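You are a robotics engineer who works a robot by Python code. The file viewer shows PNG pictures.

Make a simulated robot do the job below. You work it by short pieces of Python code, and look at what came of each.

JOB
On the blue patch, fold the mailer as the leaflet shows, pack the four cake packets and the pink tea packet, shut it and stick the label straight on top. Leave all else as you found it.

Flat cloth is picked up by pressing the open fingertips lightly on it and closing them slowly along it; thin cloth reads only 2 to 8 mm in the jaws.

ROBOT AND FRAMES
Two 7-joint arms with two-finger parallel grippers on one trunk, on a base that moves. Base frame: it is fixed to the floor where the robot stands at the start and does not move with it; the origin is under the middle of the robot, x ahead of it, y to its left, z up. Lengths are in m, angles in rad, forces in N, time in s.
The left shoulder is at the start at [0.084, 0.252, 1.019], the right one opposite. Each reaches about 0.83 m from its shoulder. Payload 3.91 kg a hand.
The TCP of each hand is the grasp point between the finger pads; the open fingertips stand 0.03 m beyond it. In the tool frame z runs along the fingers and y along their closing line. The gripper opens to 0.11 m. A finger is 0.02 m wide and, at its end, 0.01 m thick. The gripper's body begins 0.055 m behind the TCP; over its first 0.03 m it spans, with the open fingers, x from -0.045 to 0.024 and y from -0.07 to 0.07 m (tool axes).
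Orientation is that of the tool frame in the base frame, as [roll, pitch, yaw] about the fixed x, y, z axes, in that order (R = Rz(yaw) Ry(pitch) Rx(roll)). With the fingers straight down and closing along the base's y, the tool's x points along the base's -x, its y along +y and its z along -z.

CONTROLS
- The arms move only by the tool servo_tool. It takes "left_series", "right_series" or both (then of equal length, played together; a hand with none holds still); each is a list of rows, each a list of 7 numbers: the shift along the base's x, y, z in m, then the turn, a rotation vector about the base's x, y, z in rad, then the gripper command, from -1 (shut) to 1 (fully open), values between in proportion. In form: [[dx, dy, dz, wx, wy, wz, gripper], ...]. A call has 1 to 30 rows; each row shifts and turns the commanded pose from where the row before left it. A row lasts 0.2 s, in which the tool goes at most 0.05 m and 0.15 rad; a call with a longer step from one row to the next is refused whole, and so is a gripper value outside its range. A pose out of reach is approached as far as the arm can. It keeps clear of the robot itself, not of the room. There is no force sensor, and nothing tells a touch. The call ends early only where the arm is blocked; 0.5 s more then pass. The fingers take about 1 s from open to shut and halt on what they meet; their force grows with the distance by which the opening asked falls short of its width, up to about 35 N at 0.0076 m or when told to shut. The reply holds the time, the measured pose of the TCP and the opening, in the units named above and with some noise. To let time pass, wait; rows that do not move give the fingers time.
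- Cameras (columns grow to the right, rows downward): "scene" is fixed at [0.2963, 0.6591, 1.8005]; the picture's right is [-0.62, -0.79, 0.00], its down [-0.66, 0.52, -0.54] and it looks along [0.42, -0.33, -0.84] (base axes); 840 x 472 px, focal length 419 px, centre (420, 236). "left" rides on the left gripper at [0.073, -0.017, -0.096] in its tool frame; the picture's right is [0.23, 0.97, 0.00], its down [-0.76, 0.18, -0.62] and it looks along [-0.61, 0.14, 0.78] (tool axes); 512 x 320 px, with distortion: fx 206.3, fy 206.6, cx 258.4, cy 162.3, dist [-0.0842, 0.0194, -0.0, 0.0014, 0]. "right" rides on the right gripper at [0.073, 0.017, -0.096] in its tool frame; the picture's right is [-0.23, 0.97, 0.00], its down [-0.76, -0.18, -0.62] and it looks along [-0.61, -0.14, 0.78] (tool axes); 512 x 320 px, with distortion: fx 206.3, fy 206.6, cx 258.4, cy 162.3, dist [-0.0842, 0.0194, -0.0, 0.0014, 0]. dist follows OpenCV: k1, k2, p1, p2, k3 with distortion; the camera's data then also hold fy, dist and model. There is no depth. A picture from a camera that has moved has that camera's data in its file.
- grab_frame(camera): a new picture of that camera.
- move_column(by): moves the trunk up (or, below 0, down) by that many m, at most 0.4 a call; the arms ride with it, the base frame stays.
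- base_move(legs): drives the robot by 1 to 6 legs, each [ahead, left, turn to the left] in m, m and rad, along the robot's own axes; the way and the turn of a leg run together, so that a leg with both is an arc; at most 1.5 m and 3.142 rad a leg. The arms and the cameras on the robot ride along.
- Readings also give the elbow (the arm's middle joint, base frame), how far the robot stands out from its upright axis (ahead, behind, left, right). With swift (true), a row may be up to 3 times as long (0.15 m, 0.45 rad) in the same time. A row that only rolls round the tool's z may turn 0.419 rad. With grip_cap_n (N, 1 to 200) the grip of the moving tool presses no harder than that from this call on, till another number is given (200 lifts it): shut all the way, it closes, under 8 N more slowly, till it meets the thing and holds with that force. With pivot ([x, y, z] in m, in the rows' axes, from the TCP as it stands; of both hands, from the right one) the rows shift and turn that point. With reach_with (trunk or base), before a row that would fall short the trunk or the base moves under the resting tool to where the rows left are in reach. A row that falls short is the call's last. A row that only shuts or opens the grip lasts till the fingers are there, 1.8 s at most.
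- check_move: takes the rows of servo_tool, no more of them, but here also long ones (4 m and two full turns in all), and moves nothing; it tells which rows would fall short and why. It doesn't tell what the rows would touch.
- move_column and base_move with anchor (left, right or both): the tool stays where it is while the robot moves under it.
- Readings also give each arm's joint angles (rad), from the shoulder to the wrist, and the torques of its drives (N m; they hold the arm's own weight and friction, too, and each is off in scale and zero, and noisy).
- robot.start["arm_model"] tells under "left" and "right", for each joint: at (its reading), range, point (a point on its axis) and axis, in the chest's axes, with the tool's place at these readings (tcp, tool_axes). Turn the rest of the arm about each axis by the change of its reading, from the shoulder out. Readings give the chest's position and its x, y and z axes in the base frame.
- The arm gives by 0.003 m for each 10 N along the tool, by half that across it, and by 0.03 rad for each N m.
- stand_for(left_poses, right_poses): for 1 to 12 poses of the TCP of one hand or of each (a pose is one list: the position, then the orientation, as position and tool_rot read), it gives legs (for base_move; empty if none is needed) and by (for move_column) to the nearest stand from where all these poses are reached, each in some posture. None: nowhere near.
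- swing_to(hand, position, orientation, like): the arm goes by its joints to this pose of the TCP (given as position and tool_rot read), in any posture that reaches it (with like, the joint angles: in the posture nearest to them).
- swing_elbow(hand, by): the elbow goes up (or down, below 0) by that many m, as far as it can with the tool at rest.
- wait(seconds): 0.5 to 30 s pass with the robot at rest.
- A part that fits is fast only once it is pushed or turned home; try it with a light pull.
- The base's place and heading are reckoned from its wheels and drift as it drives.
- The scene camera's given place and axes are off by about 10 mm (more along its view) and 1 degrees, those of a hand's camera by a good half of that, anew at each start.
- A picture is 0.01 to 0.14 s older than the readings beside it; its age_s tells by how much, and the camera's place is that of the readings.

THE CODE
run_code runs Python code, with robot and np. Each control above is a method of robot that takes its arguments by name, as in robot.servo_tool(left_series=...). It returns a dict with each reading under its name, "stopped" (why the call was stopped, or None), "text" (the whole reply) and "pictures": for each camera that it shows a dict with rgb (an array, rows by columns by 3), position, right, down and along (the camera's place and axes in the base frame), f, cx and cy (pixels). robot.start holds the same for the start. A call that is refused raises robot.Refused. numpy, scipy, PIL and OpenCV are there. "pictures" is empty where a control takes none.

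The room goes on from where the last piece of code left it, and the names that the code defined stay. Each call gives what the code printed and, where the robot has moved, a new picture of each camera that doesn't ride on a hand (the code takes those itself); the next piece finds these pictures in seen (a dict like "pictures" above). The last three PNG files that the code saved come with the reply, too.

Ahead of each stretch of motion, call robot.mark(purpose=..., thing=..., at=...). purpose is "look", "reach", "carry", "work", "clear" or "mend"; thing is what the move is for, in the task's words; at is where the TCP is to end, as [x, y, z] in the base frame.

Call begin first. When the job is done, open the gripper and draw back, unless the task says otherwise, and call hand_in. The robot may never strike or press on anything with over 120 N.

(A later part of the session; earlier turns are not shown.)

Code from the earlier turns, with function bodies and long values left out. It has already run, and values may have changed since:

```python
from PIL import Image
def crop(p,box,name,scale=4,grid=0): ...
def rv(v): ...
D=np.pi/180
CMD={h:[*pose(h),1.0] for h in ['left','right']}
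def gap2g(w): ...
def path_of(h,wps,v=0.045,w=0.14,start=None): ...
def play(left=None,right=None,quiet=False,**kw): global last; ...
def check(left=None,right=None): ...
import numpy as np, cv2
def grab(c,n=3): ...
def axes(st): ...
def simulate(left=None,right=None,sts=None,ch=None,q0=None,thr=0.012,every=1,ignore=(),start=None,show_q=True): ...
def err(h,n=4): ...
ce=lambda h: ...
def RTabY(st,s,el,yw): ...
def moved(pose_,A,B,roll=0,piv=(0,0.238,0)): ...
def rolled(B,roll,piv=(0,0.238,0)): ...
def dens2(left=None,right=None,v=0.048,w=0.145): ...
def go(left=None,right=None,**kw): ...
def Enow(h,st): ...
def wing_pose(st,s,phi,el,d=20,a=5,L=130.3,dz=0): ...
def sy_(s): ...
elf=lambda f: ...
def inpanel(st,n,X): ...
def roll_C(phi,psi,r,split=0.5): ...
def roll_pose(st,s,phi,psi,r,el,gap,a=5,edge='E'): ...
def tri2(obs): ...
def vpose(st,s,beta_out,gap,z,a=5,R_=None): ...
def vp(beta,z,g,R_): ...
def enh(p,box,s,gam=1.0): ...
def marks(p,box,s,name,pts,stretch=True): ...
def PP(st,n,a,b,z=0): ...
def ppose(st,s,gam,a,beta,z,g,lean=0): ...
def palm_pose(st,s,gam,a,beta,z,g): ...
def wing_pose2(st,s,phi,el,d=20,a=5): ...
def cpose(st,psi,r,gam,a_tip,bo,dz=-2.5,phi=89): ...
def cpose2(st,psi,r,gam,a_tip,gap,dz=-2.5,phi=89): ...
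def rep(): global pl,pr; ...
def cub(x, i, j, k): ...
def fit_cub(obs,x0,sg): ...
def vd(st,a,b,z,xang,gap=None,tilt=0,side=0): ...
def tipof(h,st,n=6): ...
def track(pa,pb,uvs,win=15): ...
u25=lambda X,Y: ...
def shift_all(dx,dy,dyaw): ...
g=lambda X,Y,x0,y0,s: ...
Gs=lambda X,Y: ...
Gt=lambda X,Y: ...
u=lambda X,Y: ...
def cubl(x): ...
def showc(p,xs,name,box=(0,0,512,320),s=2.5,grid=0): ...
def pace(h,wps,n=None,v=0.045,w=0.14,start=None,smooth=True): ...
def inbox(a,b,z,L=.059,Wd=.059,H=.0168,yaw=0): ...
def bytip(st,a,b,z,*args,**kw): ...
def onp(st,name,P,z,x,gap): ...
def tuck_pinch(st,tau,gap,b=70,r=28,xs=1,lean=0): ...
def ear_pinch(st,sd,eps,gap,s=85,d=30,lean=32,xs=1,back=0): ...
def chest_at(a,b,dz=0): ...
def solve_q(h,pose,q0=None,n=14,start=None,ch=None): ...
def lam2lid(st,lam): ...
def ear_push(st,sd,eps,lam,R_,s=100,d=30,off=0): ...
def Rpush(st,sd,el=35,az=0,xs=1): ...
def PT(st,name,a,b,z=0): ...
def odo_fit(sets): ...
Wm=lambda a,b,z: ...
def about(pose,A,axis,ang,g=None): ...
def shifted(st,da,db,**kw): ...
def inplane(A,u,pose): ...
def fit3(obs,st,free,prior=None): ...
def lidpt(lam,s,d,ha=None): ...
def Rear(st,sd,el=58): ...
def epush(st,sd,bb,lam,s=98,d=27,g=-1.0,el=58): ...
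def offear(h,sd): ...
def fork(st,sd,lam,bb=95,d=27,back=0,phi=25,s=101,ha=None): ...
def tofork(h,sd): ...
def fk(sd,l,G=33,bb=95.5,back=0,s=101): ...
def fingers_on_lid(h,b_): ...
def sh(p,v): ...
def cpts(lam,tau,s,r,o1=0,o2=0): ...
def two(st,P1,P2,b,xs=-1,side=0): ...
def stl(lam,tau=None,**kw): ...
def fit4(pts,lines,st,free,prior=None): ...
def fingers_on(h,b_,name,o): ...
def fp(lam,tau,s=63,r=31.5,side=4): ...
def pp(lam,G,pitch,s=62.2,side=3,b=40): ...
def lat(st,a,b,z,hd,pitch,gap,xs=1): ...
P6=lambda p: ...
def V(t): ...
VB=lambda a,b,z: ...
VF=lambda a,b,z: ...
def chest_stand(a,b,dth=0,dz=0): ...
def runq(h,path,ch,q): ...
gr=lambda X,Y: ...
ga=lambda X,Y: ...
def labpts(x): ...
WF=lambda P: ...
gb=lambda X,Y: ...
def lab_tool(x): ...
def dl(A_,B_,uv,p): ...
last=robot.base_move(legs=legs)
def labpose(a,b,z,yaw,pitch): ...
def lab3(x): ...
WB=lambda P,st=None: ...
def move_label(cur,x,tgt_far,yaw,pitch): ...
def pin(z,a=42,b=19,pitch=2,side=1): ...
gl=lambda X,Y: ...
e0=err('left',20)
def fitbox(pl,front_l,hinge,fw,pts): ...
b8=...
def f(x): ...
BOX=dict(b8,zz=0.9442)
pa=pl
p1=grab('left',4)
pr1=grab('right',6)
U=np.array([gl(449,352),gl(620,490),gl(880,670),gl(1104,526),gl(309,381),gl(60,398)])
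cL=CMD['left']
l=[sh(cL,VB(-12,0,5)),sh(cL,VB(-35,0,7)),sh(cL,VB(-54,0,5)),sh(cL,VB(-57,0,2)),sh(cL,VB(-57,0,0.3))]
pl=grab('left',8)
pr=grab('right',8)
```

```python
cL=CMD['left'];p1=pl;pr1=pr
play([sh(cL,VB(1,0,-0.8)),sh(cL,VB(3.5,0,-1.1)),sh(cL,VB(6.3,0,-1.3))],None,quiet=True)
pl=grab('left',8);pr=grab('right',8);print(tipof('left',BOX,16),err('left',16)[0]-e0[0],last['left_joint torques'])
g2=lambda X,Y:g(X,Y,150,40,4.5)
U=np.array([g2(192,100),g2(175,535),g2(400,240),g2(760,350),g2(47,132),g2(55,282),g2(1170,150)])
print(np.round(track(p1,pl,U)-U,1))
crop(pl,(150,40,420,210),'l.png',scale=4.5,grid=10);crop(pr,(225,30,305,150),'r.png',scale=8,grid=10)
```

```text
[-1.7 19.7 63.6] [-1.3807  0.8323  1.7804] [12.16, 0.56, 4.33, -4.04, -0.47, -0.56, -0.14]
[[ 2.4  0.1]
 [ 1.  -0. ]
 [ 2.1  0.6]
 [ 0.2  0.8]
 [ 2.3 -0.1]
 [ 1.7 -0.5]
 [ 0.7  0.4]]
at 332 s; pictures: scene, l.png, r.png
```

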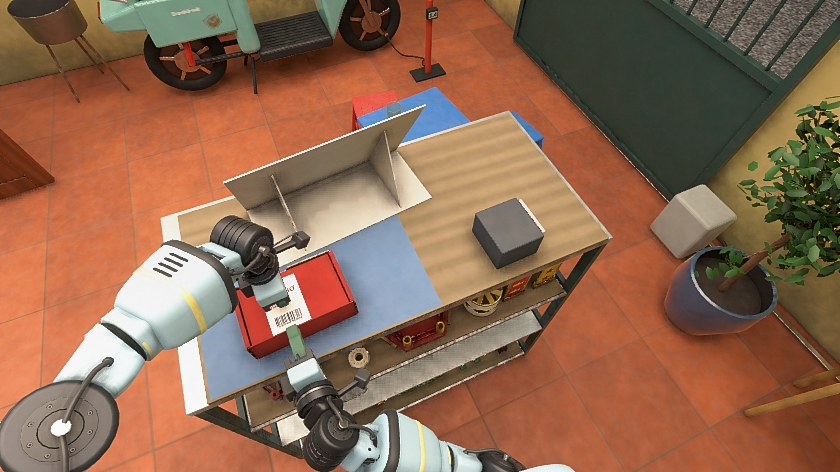

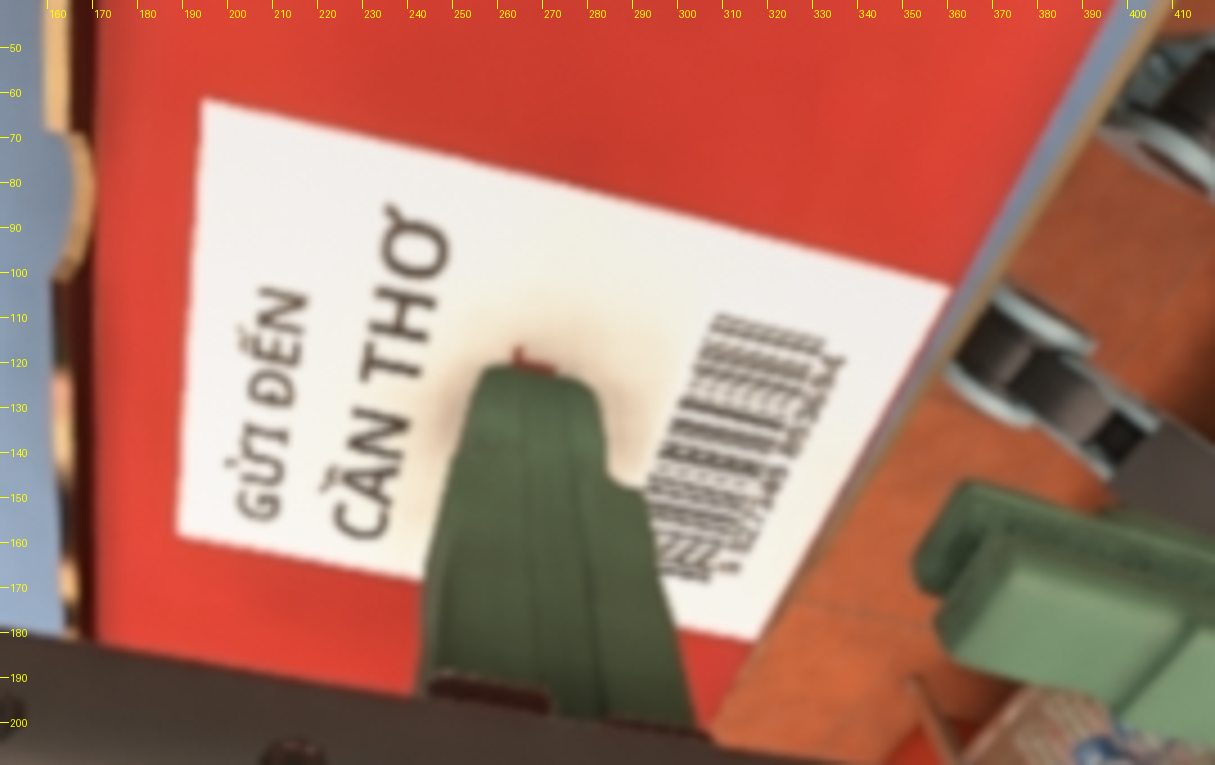

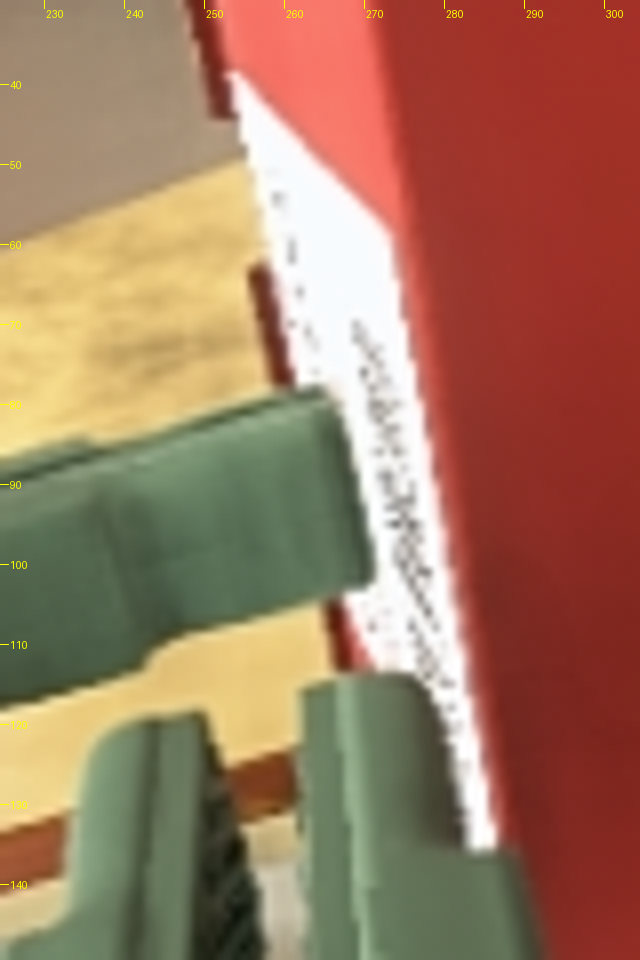

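```python
cL=CMD['left']
robot.mark(purpose='work',thing='label (press on)',at=[float(v) for v in sh(cL,VB(0,0,-3.5))[0]])
dn=sh(cL,VB(-1,0,-3.5))
play([sh(cL,VB(-1,0,-2)),dn,dn,dn],None,quiet=True)
print(tipof('left',BOX,16),err('left',16)[0]-e0[0],last['left_joint torques'])
prA=grab('right',6)
A=dn[0]+dn[1][:,2]*0.03;b_=about(dn,A,axes(BOX)[2],-1.0);b_=sh(b_,VB(-2.5,0,0));g74=gap2g(0.074)
l=[sh(dn,VB(0,0,9)),[b_[0]+VB(0,0,14),b_[1],gap2g(.025)],[b_[0]+VB(0,0,15),b_[1],gap2g(.05)],[b_[0]+VB(0,0,14),b_[1],g74],[b_[0]+VB(0,0,11),b_[1],g74],[b_[0]+VB(0,0,7),b_[1],g74],[b_[0]+VB(0,0,3),b_[1],g74]]+[[b_[0]+VB(0,0,-0.5),b_[1],g74]]*3
simulate(l,None,BOX,thr=0.025)
play(l,None)
pl=grab('left',8);pr=grab('right',8);print(tipof('left',BOX,16),err('left',16)[0]-e0[0])
crop(pl,(150,40,420,210),'l.png',scale=4.5,grid=10);crop(pr,(205,0,325,170),'r.png',scale=6,grid=10)
```

```text
[-1.8 19.7 64.9] [-0.6283  0.6578  6.6538] [10.06, -0.22, 4.58, -1.48, 0.24, -0.64, -0.02]
   ('left', 'fingers', 'back') 14.9 mm @7
   ('left', 'fingers', 'lid') -3.8 mm @7
   ('left', 'fingers', 'tuck') 20.7 mm @7
   ('right', 'fingers', 'L') 15.1 mm @3
   ('right', 'fingers', 'back') 11.2 mm @0
   ('right', 'fingers', 'lid') 11.2 mm @0
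left q end [ 2.1   0.1  -2.17  0.98 -0.99  1.27 -0.64] margin [0.84 0.49 0.4  0.9  1.87 0.69 2.34] elbow [-0.199  0.401  0.351]
t=335.0 stopped=None
 left p=[0.7284 0.7055 1.0384] err(mm)=[ 0.2 -1.1  7. ] rot_err=[-0.002  0.011  0.003] gap=0.0740 q=[ 2.1   0.1  -2.16  0.96 -0.98  1.3  -0.64] tq=[ 9.9  0.   3.  -1.6 -0.2 -0.1 -0. ]
 right p=[0.6294 0.722  1.0345] err(mm)=[-1.   1.1  1.8] rot_err=[-0.004  0.002 -0.003] gap=0.0062 q=[ 0.74  0.03 -0.98  1.89 -0.61 -1.13 -0.69] tq=[12.6 -7.1  2.5  5.  -0.8  0.4 -0.2]
 left joints allow a turn about the tool's z of: [2.443, -3.665]
[-4.3 17.4 65.6] [-0.7752 -1.5038  7.7756]
at 335 s; pictures: scene, l.png, r.png
```

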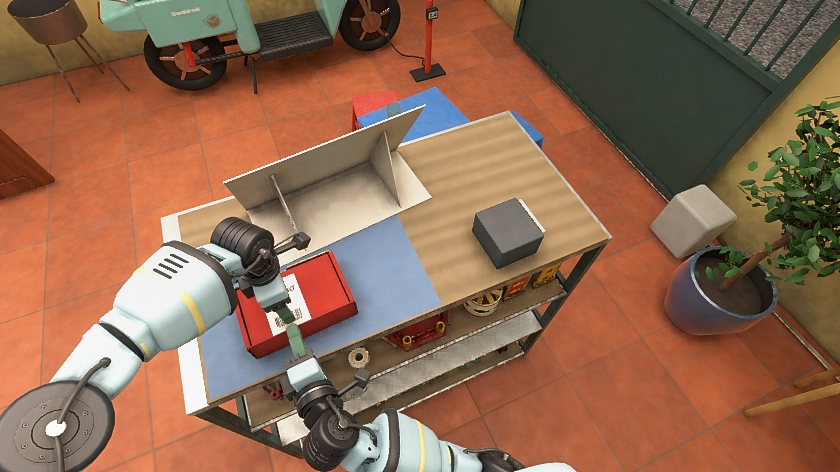

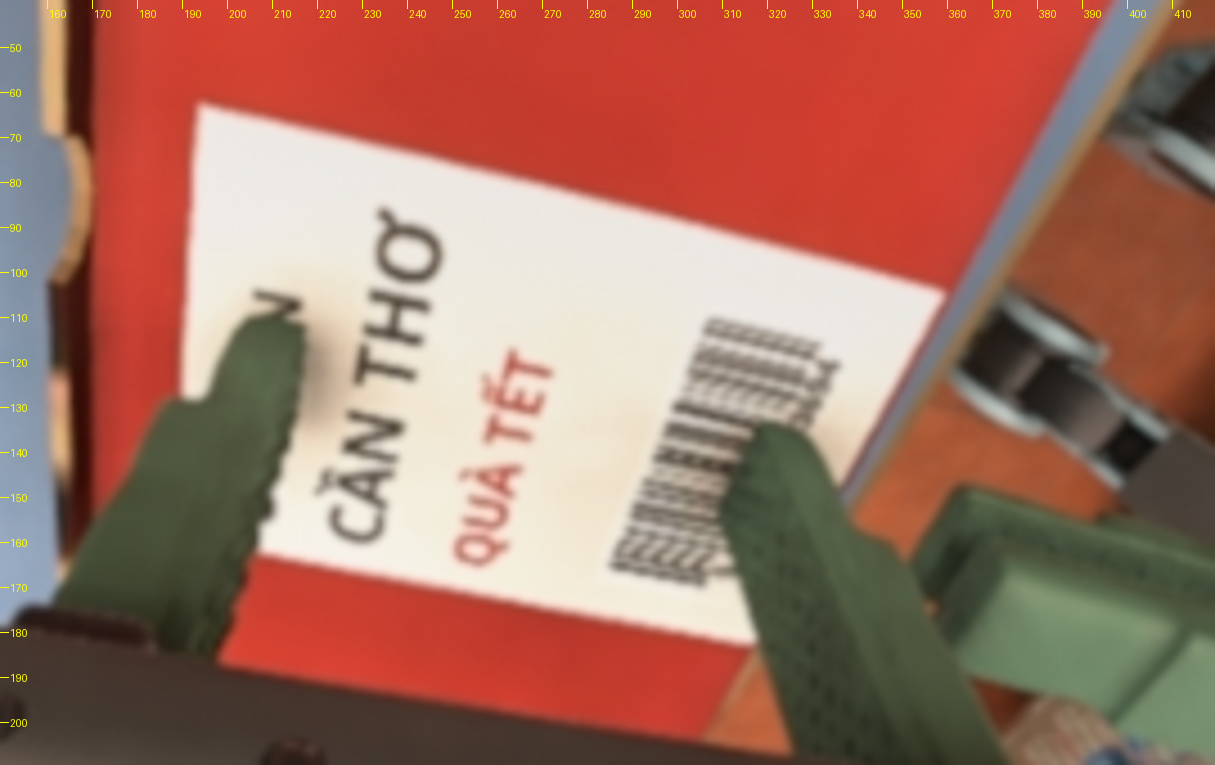

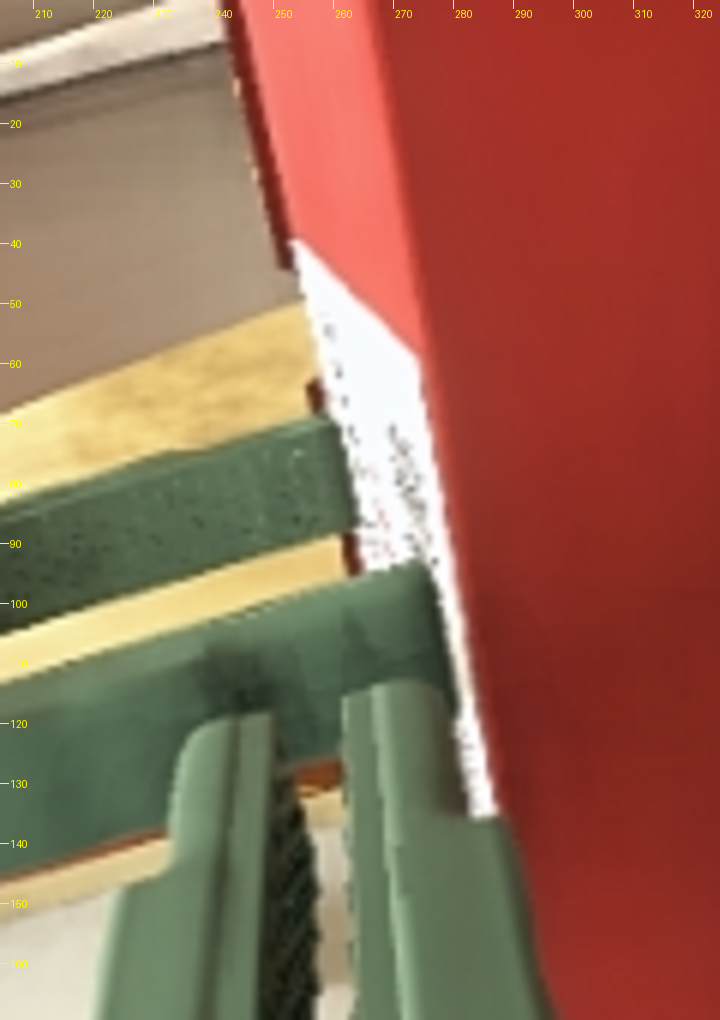

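```python
cL=CMD['left'];cR=CMD['right']
l1=sh(cL,VB(0,0,25));l2=[cL[0]+VB(-15,30,85),cL[1],0.8];l3=[cL[0]+VB(-70,150,140),rv(axes(BOX)[1]*-12*D)@cL[1],1.0]
l=path_of('left',[l1],v=0.013)+pace('left',[l2,l3],start=l1,v=0.04)
r1=sh(cR,VB(-20,-25,18));r3=[cR[0]+VB(-70,-160,70),cR[1],1.0]
r=pace('right',[r1,r3],n=len(l))
simulate(l[1:],r[1:],BOX,thr=0.03);t=check(l,r);print(t)
if 'every row is in reach' in t:
    robot.mark(purpose='clear',thing='mailer',at=[float(v) for v in l3[0]])
    play(l,r)
    pl=grab('left',8);pr=grab('right',8);ps=grab('scene',10)
    crop(pl,(0,0,512,320),'l.png',scale=2.4);crop(pr,(0,0,512,320),'r.png',scale=2.4);crop(ps,(215,235,375,375),'s.png',scale=7,grid=10)
```

```text
('left', 'fingers', 'back') 23.9 mm @0
   ('left', 'fingers', 'lid') 17.6 mm @0
   ('left', 'fingers', 'tuck') 27.3 mm @0
left q end [ 2.5   0.72 -2.12  1.66 -0.96  1.27 -0.59] margin [0.47 0.51 0.41 0.85 1.88 0.64 2.36] elbow [-0.272  0.605  0.434]
right q end [ 0.69  0.47 -0.71  2.4  -0.21 -1.22 -0.81] margin [1.84 0.53 1.62 0.12 2.33 0.79 2.19] elbow [-0.484 -0.209  0.013]
every row is in reach
t=337.6 stopped=None
 left p=[0.6864 0.8653 1.1702] err(mm)=[ 1.4 -1.1 -1.2] rot_err=[0.003 0.005 0.003] gap=0.1100 q=[ 2.5   0.72 -2.12  1.66 -0.96  1.28 -0.58] tq=[11.8 -1.8  9.  -3.4  0.2 -0.2 -0.1]
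 right p=[0.5328 0.5742 1.1069] err(mm)=[-1.2 -1.2  4.2] rot_err=[-0.004  0.002 -0.003] gap=0.1099 q=[ 0.7   0.47 -0.71  2.41 -0.2  -1.24 -0.83] tq=[11.2 -1.4  3.9  3.4 -0.7  0.6 -0.1]
 left joints allow a turn about the tool's z of: [2.443, -3.84] | right joints allow a turn about the tool's z of: [1.571, -3.84]
at 338 s; pictures: scene, l.png, r.png, s.png
```

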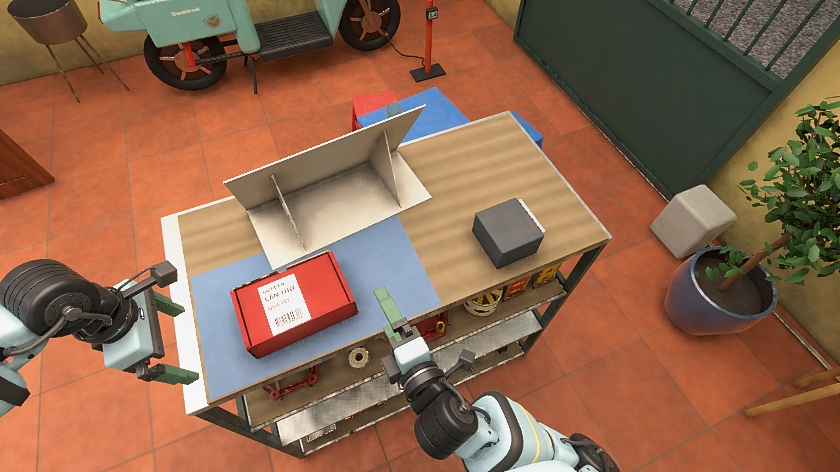

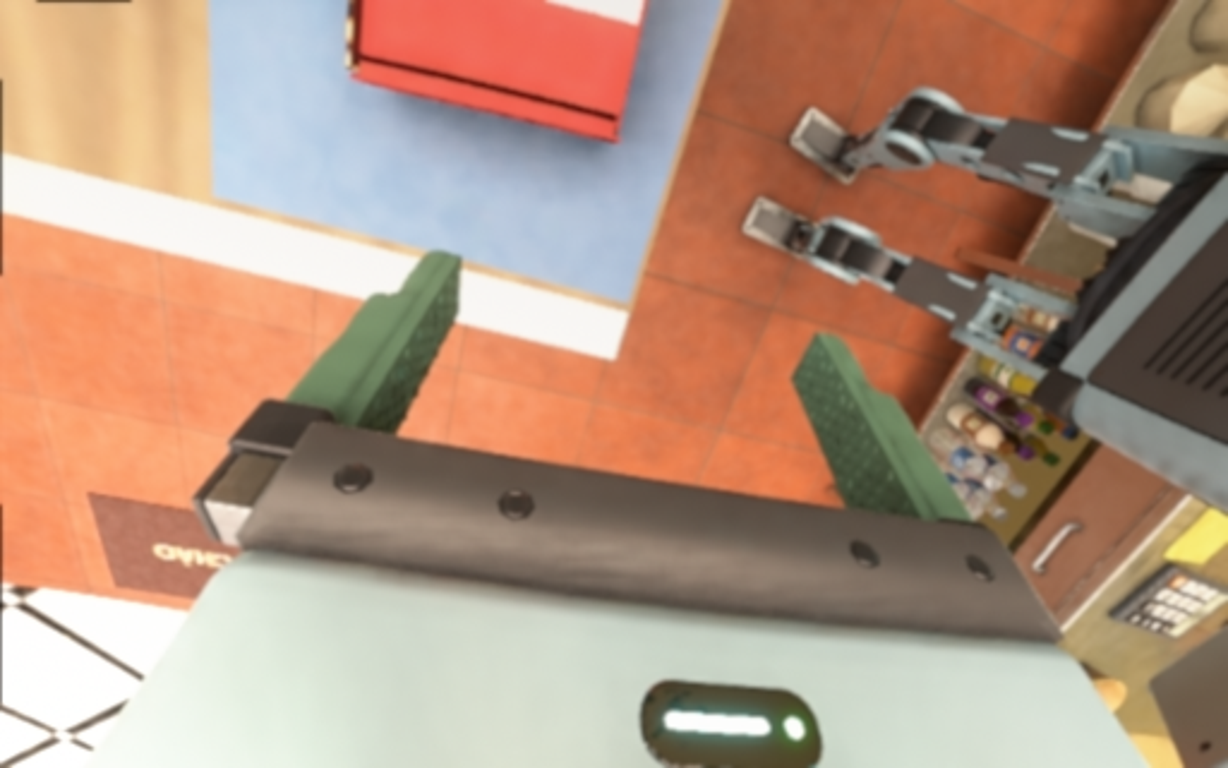

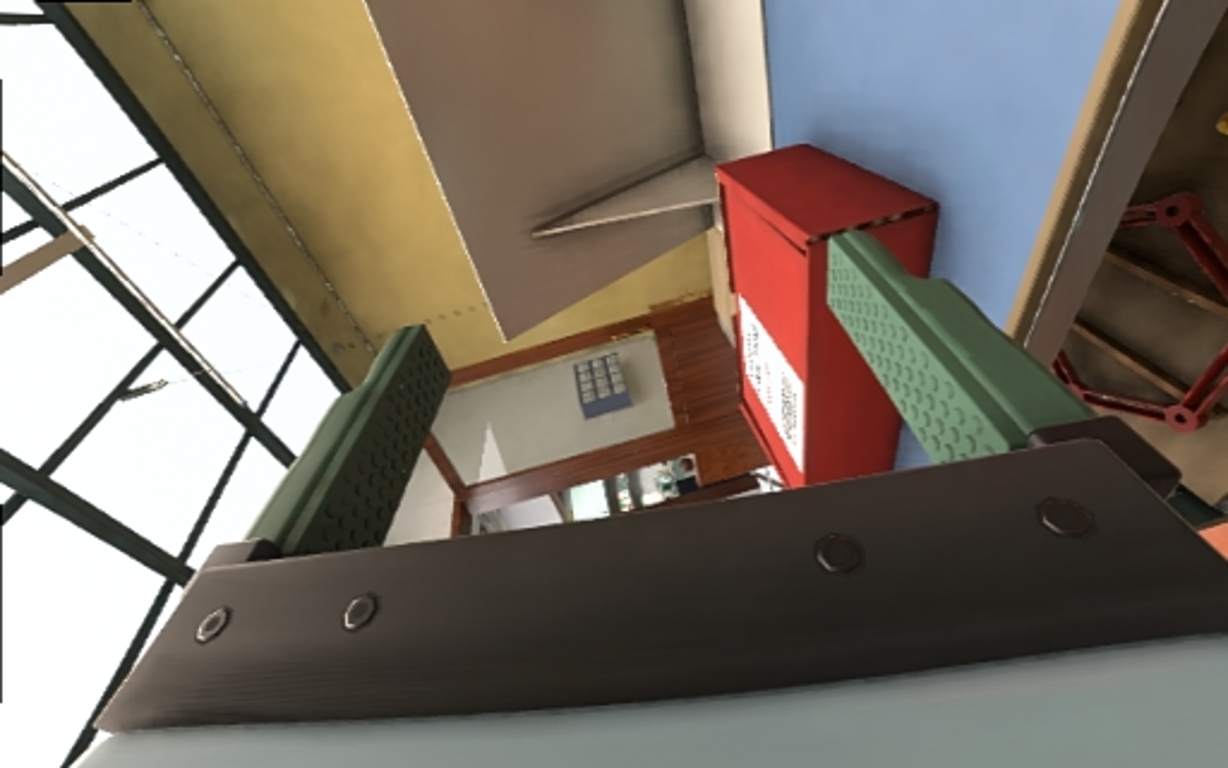

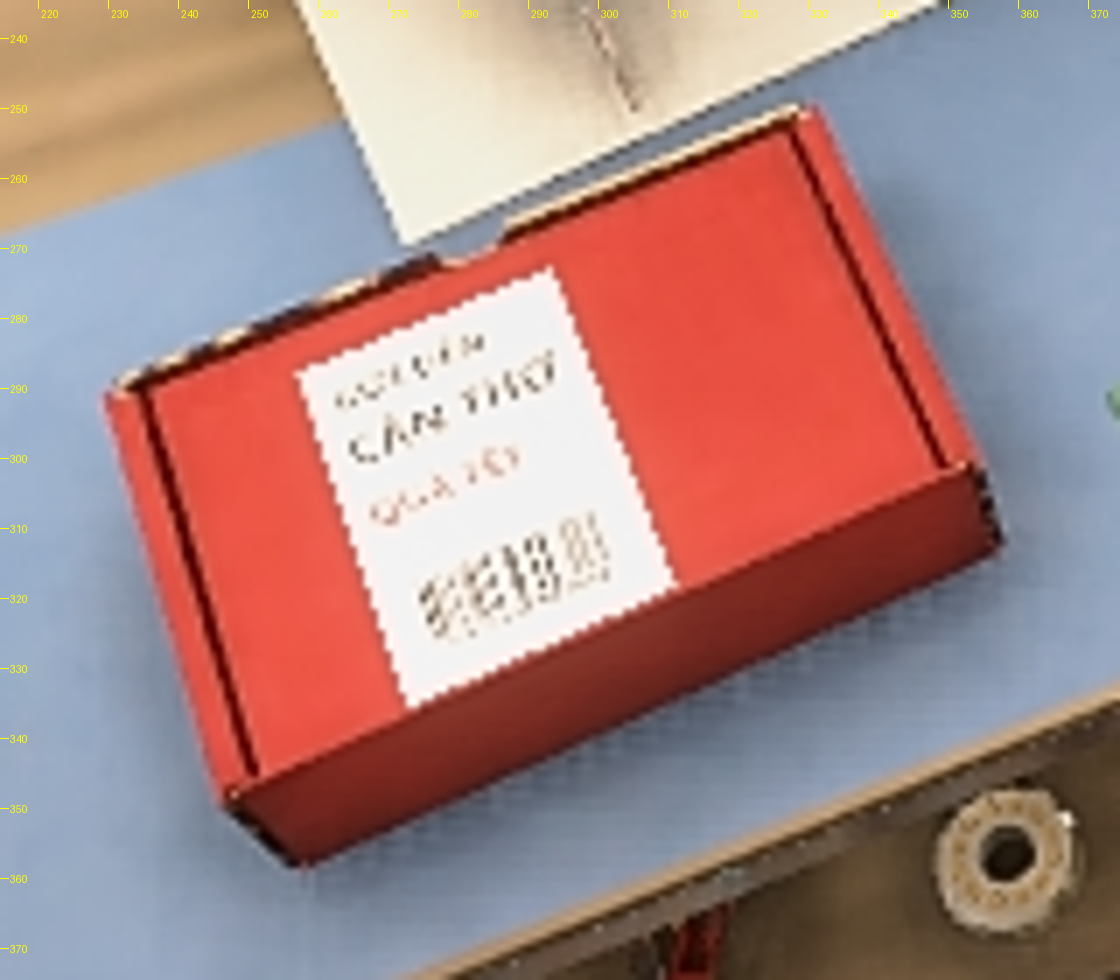

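```python
pr0=grab('right',8)
last=robot.wait(seconds=8)
pr=grab('right',8);ps=grab('scene',8)
U=np.array([[299,70],[335,101],[309,124],[334,195],[336,61],[390,85]],float)
print(np.round(track(pr0,pr,U)-U,2))
s0=robot.start['pictures']['scene']['rgb']
Image.fromarray(np.vstack([s0,ps['rgb']])).resize((1176,1322),Image.BICUBIC).save('cmp.png')
crop(pr,(285,45,405,215),'r.png',scale=6)
U=np.array([[223,182],[425,105],[431,197],[272,268],[473,214],[516,198],[545,231],[496,267]],float)
print(np.round(track(dict(rgb=s0),ps,U,win=9)-U,1))
```

```text
[[-0.27 -0.03]
 [-0.19  0.09]
 [-0.14  0.07]
 [-0.1   0.11]
 [-0.14 -0.03]
 [-0.14 -0.03]]
[[  -0.1    0. ]
 [   0.    -0. ]
 [   0.2    0. ]
 [  -0.     0.4]
 [  -0.     0.4]
 [-279.8  301.7]
 [-128.6   64.6]
 [   0.    -0.3]]
at 346 s; pictures: scene, cmp.png, r.png
```

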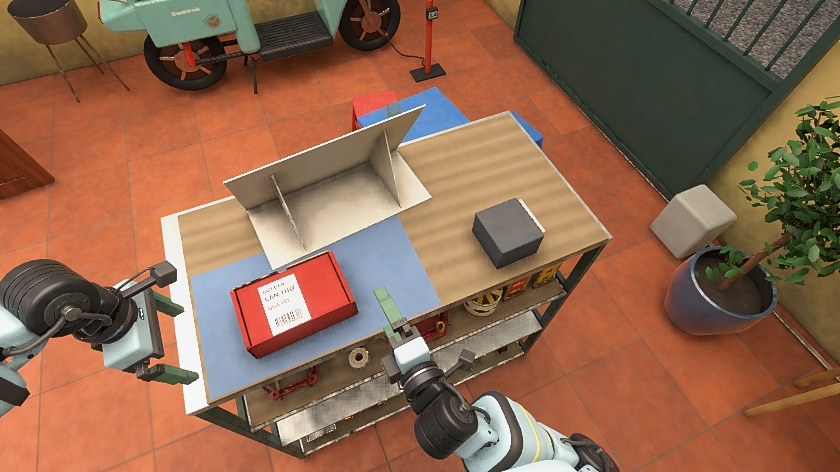

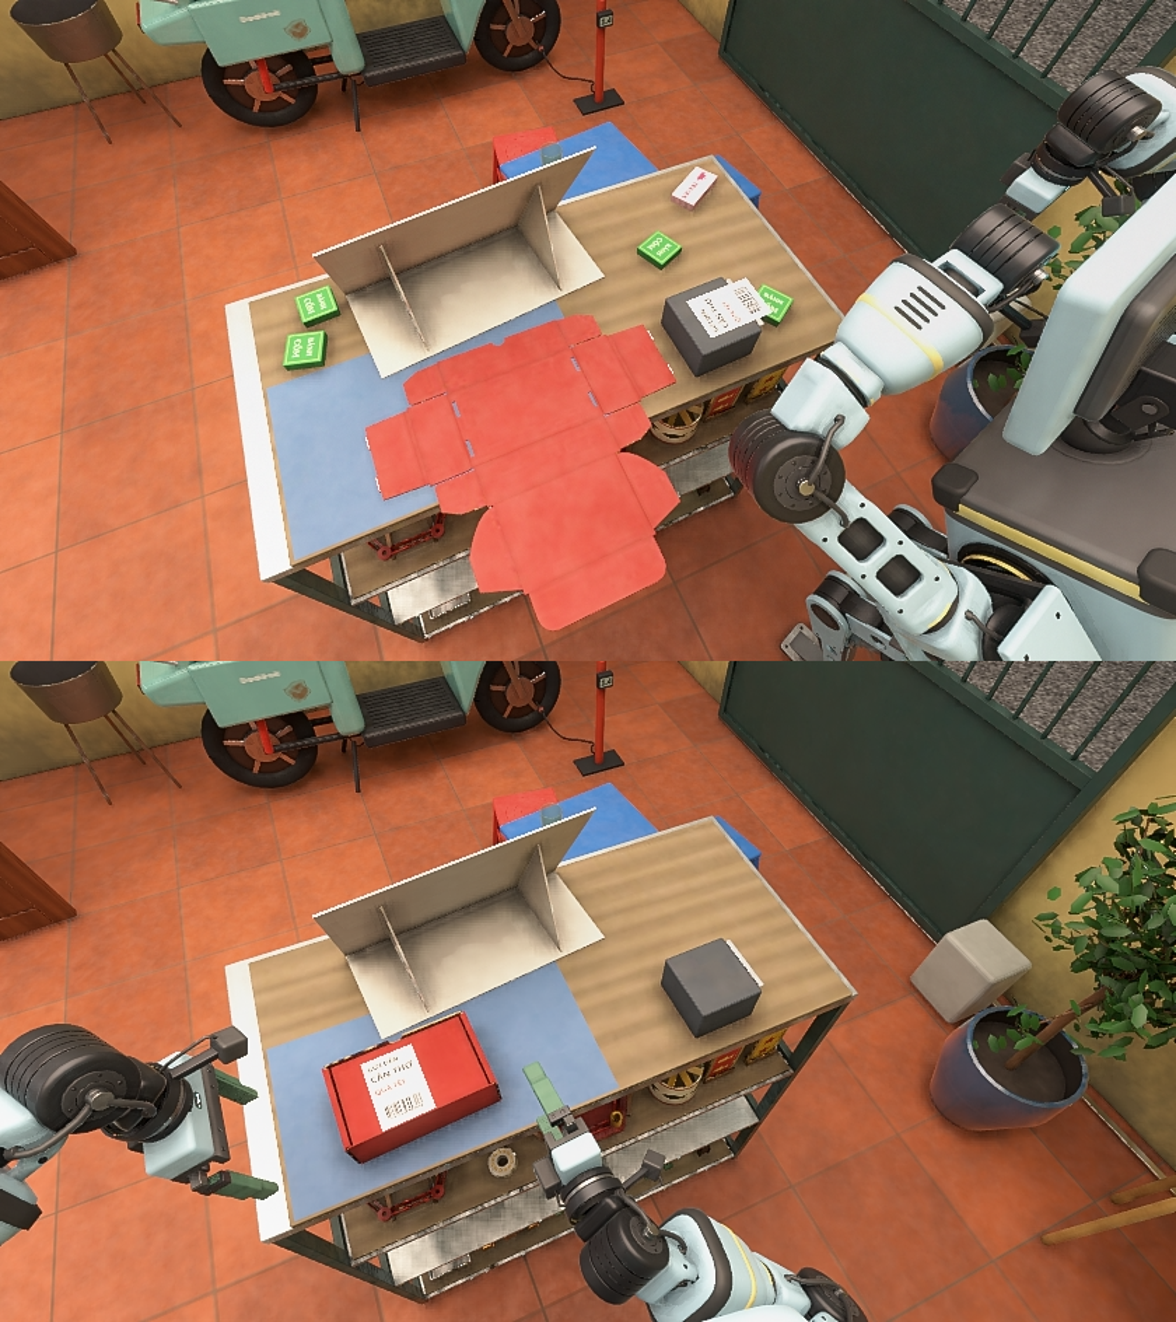

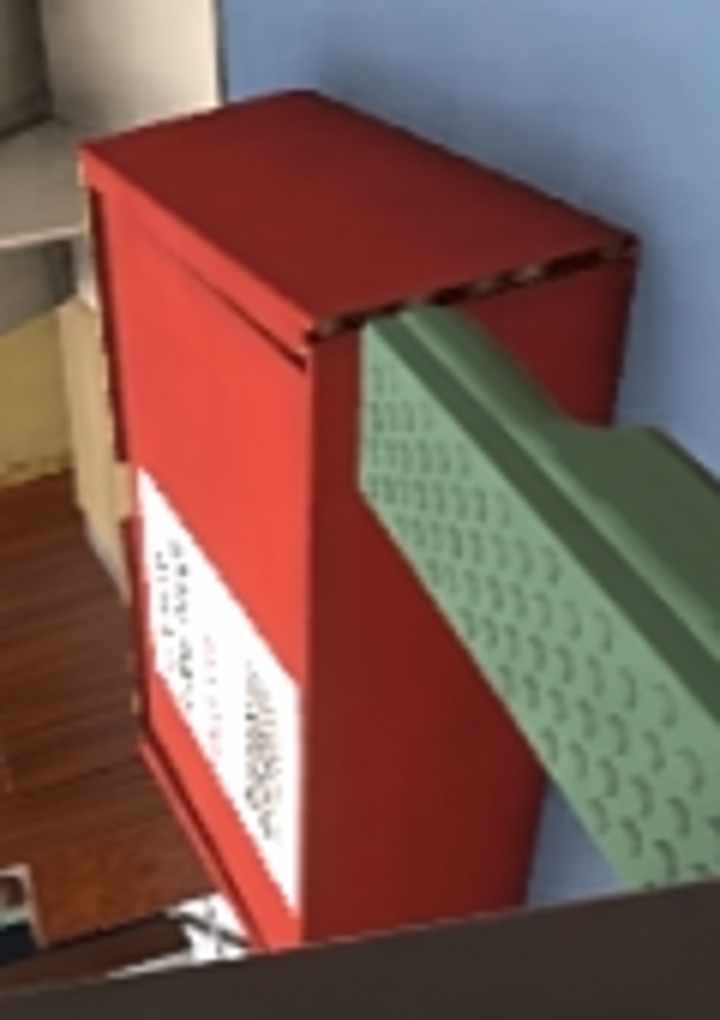

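Request:
hand_in()

```text
Handed in.
```

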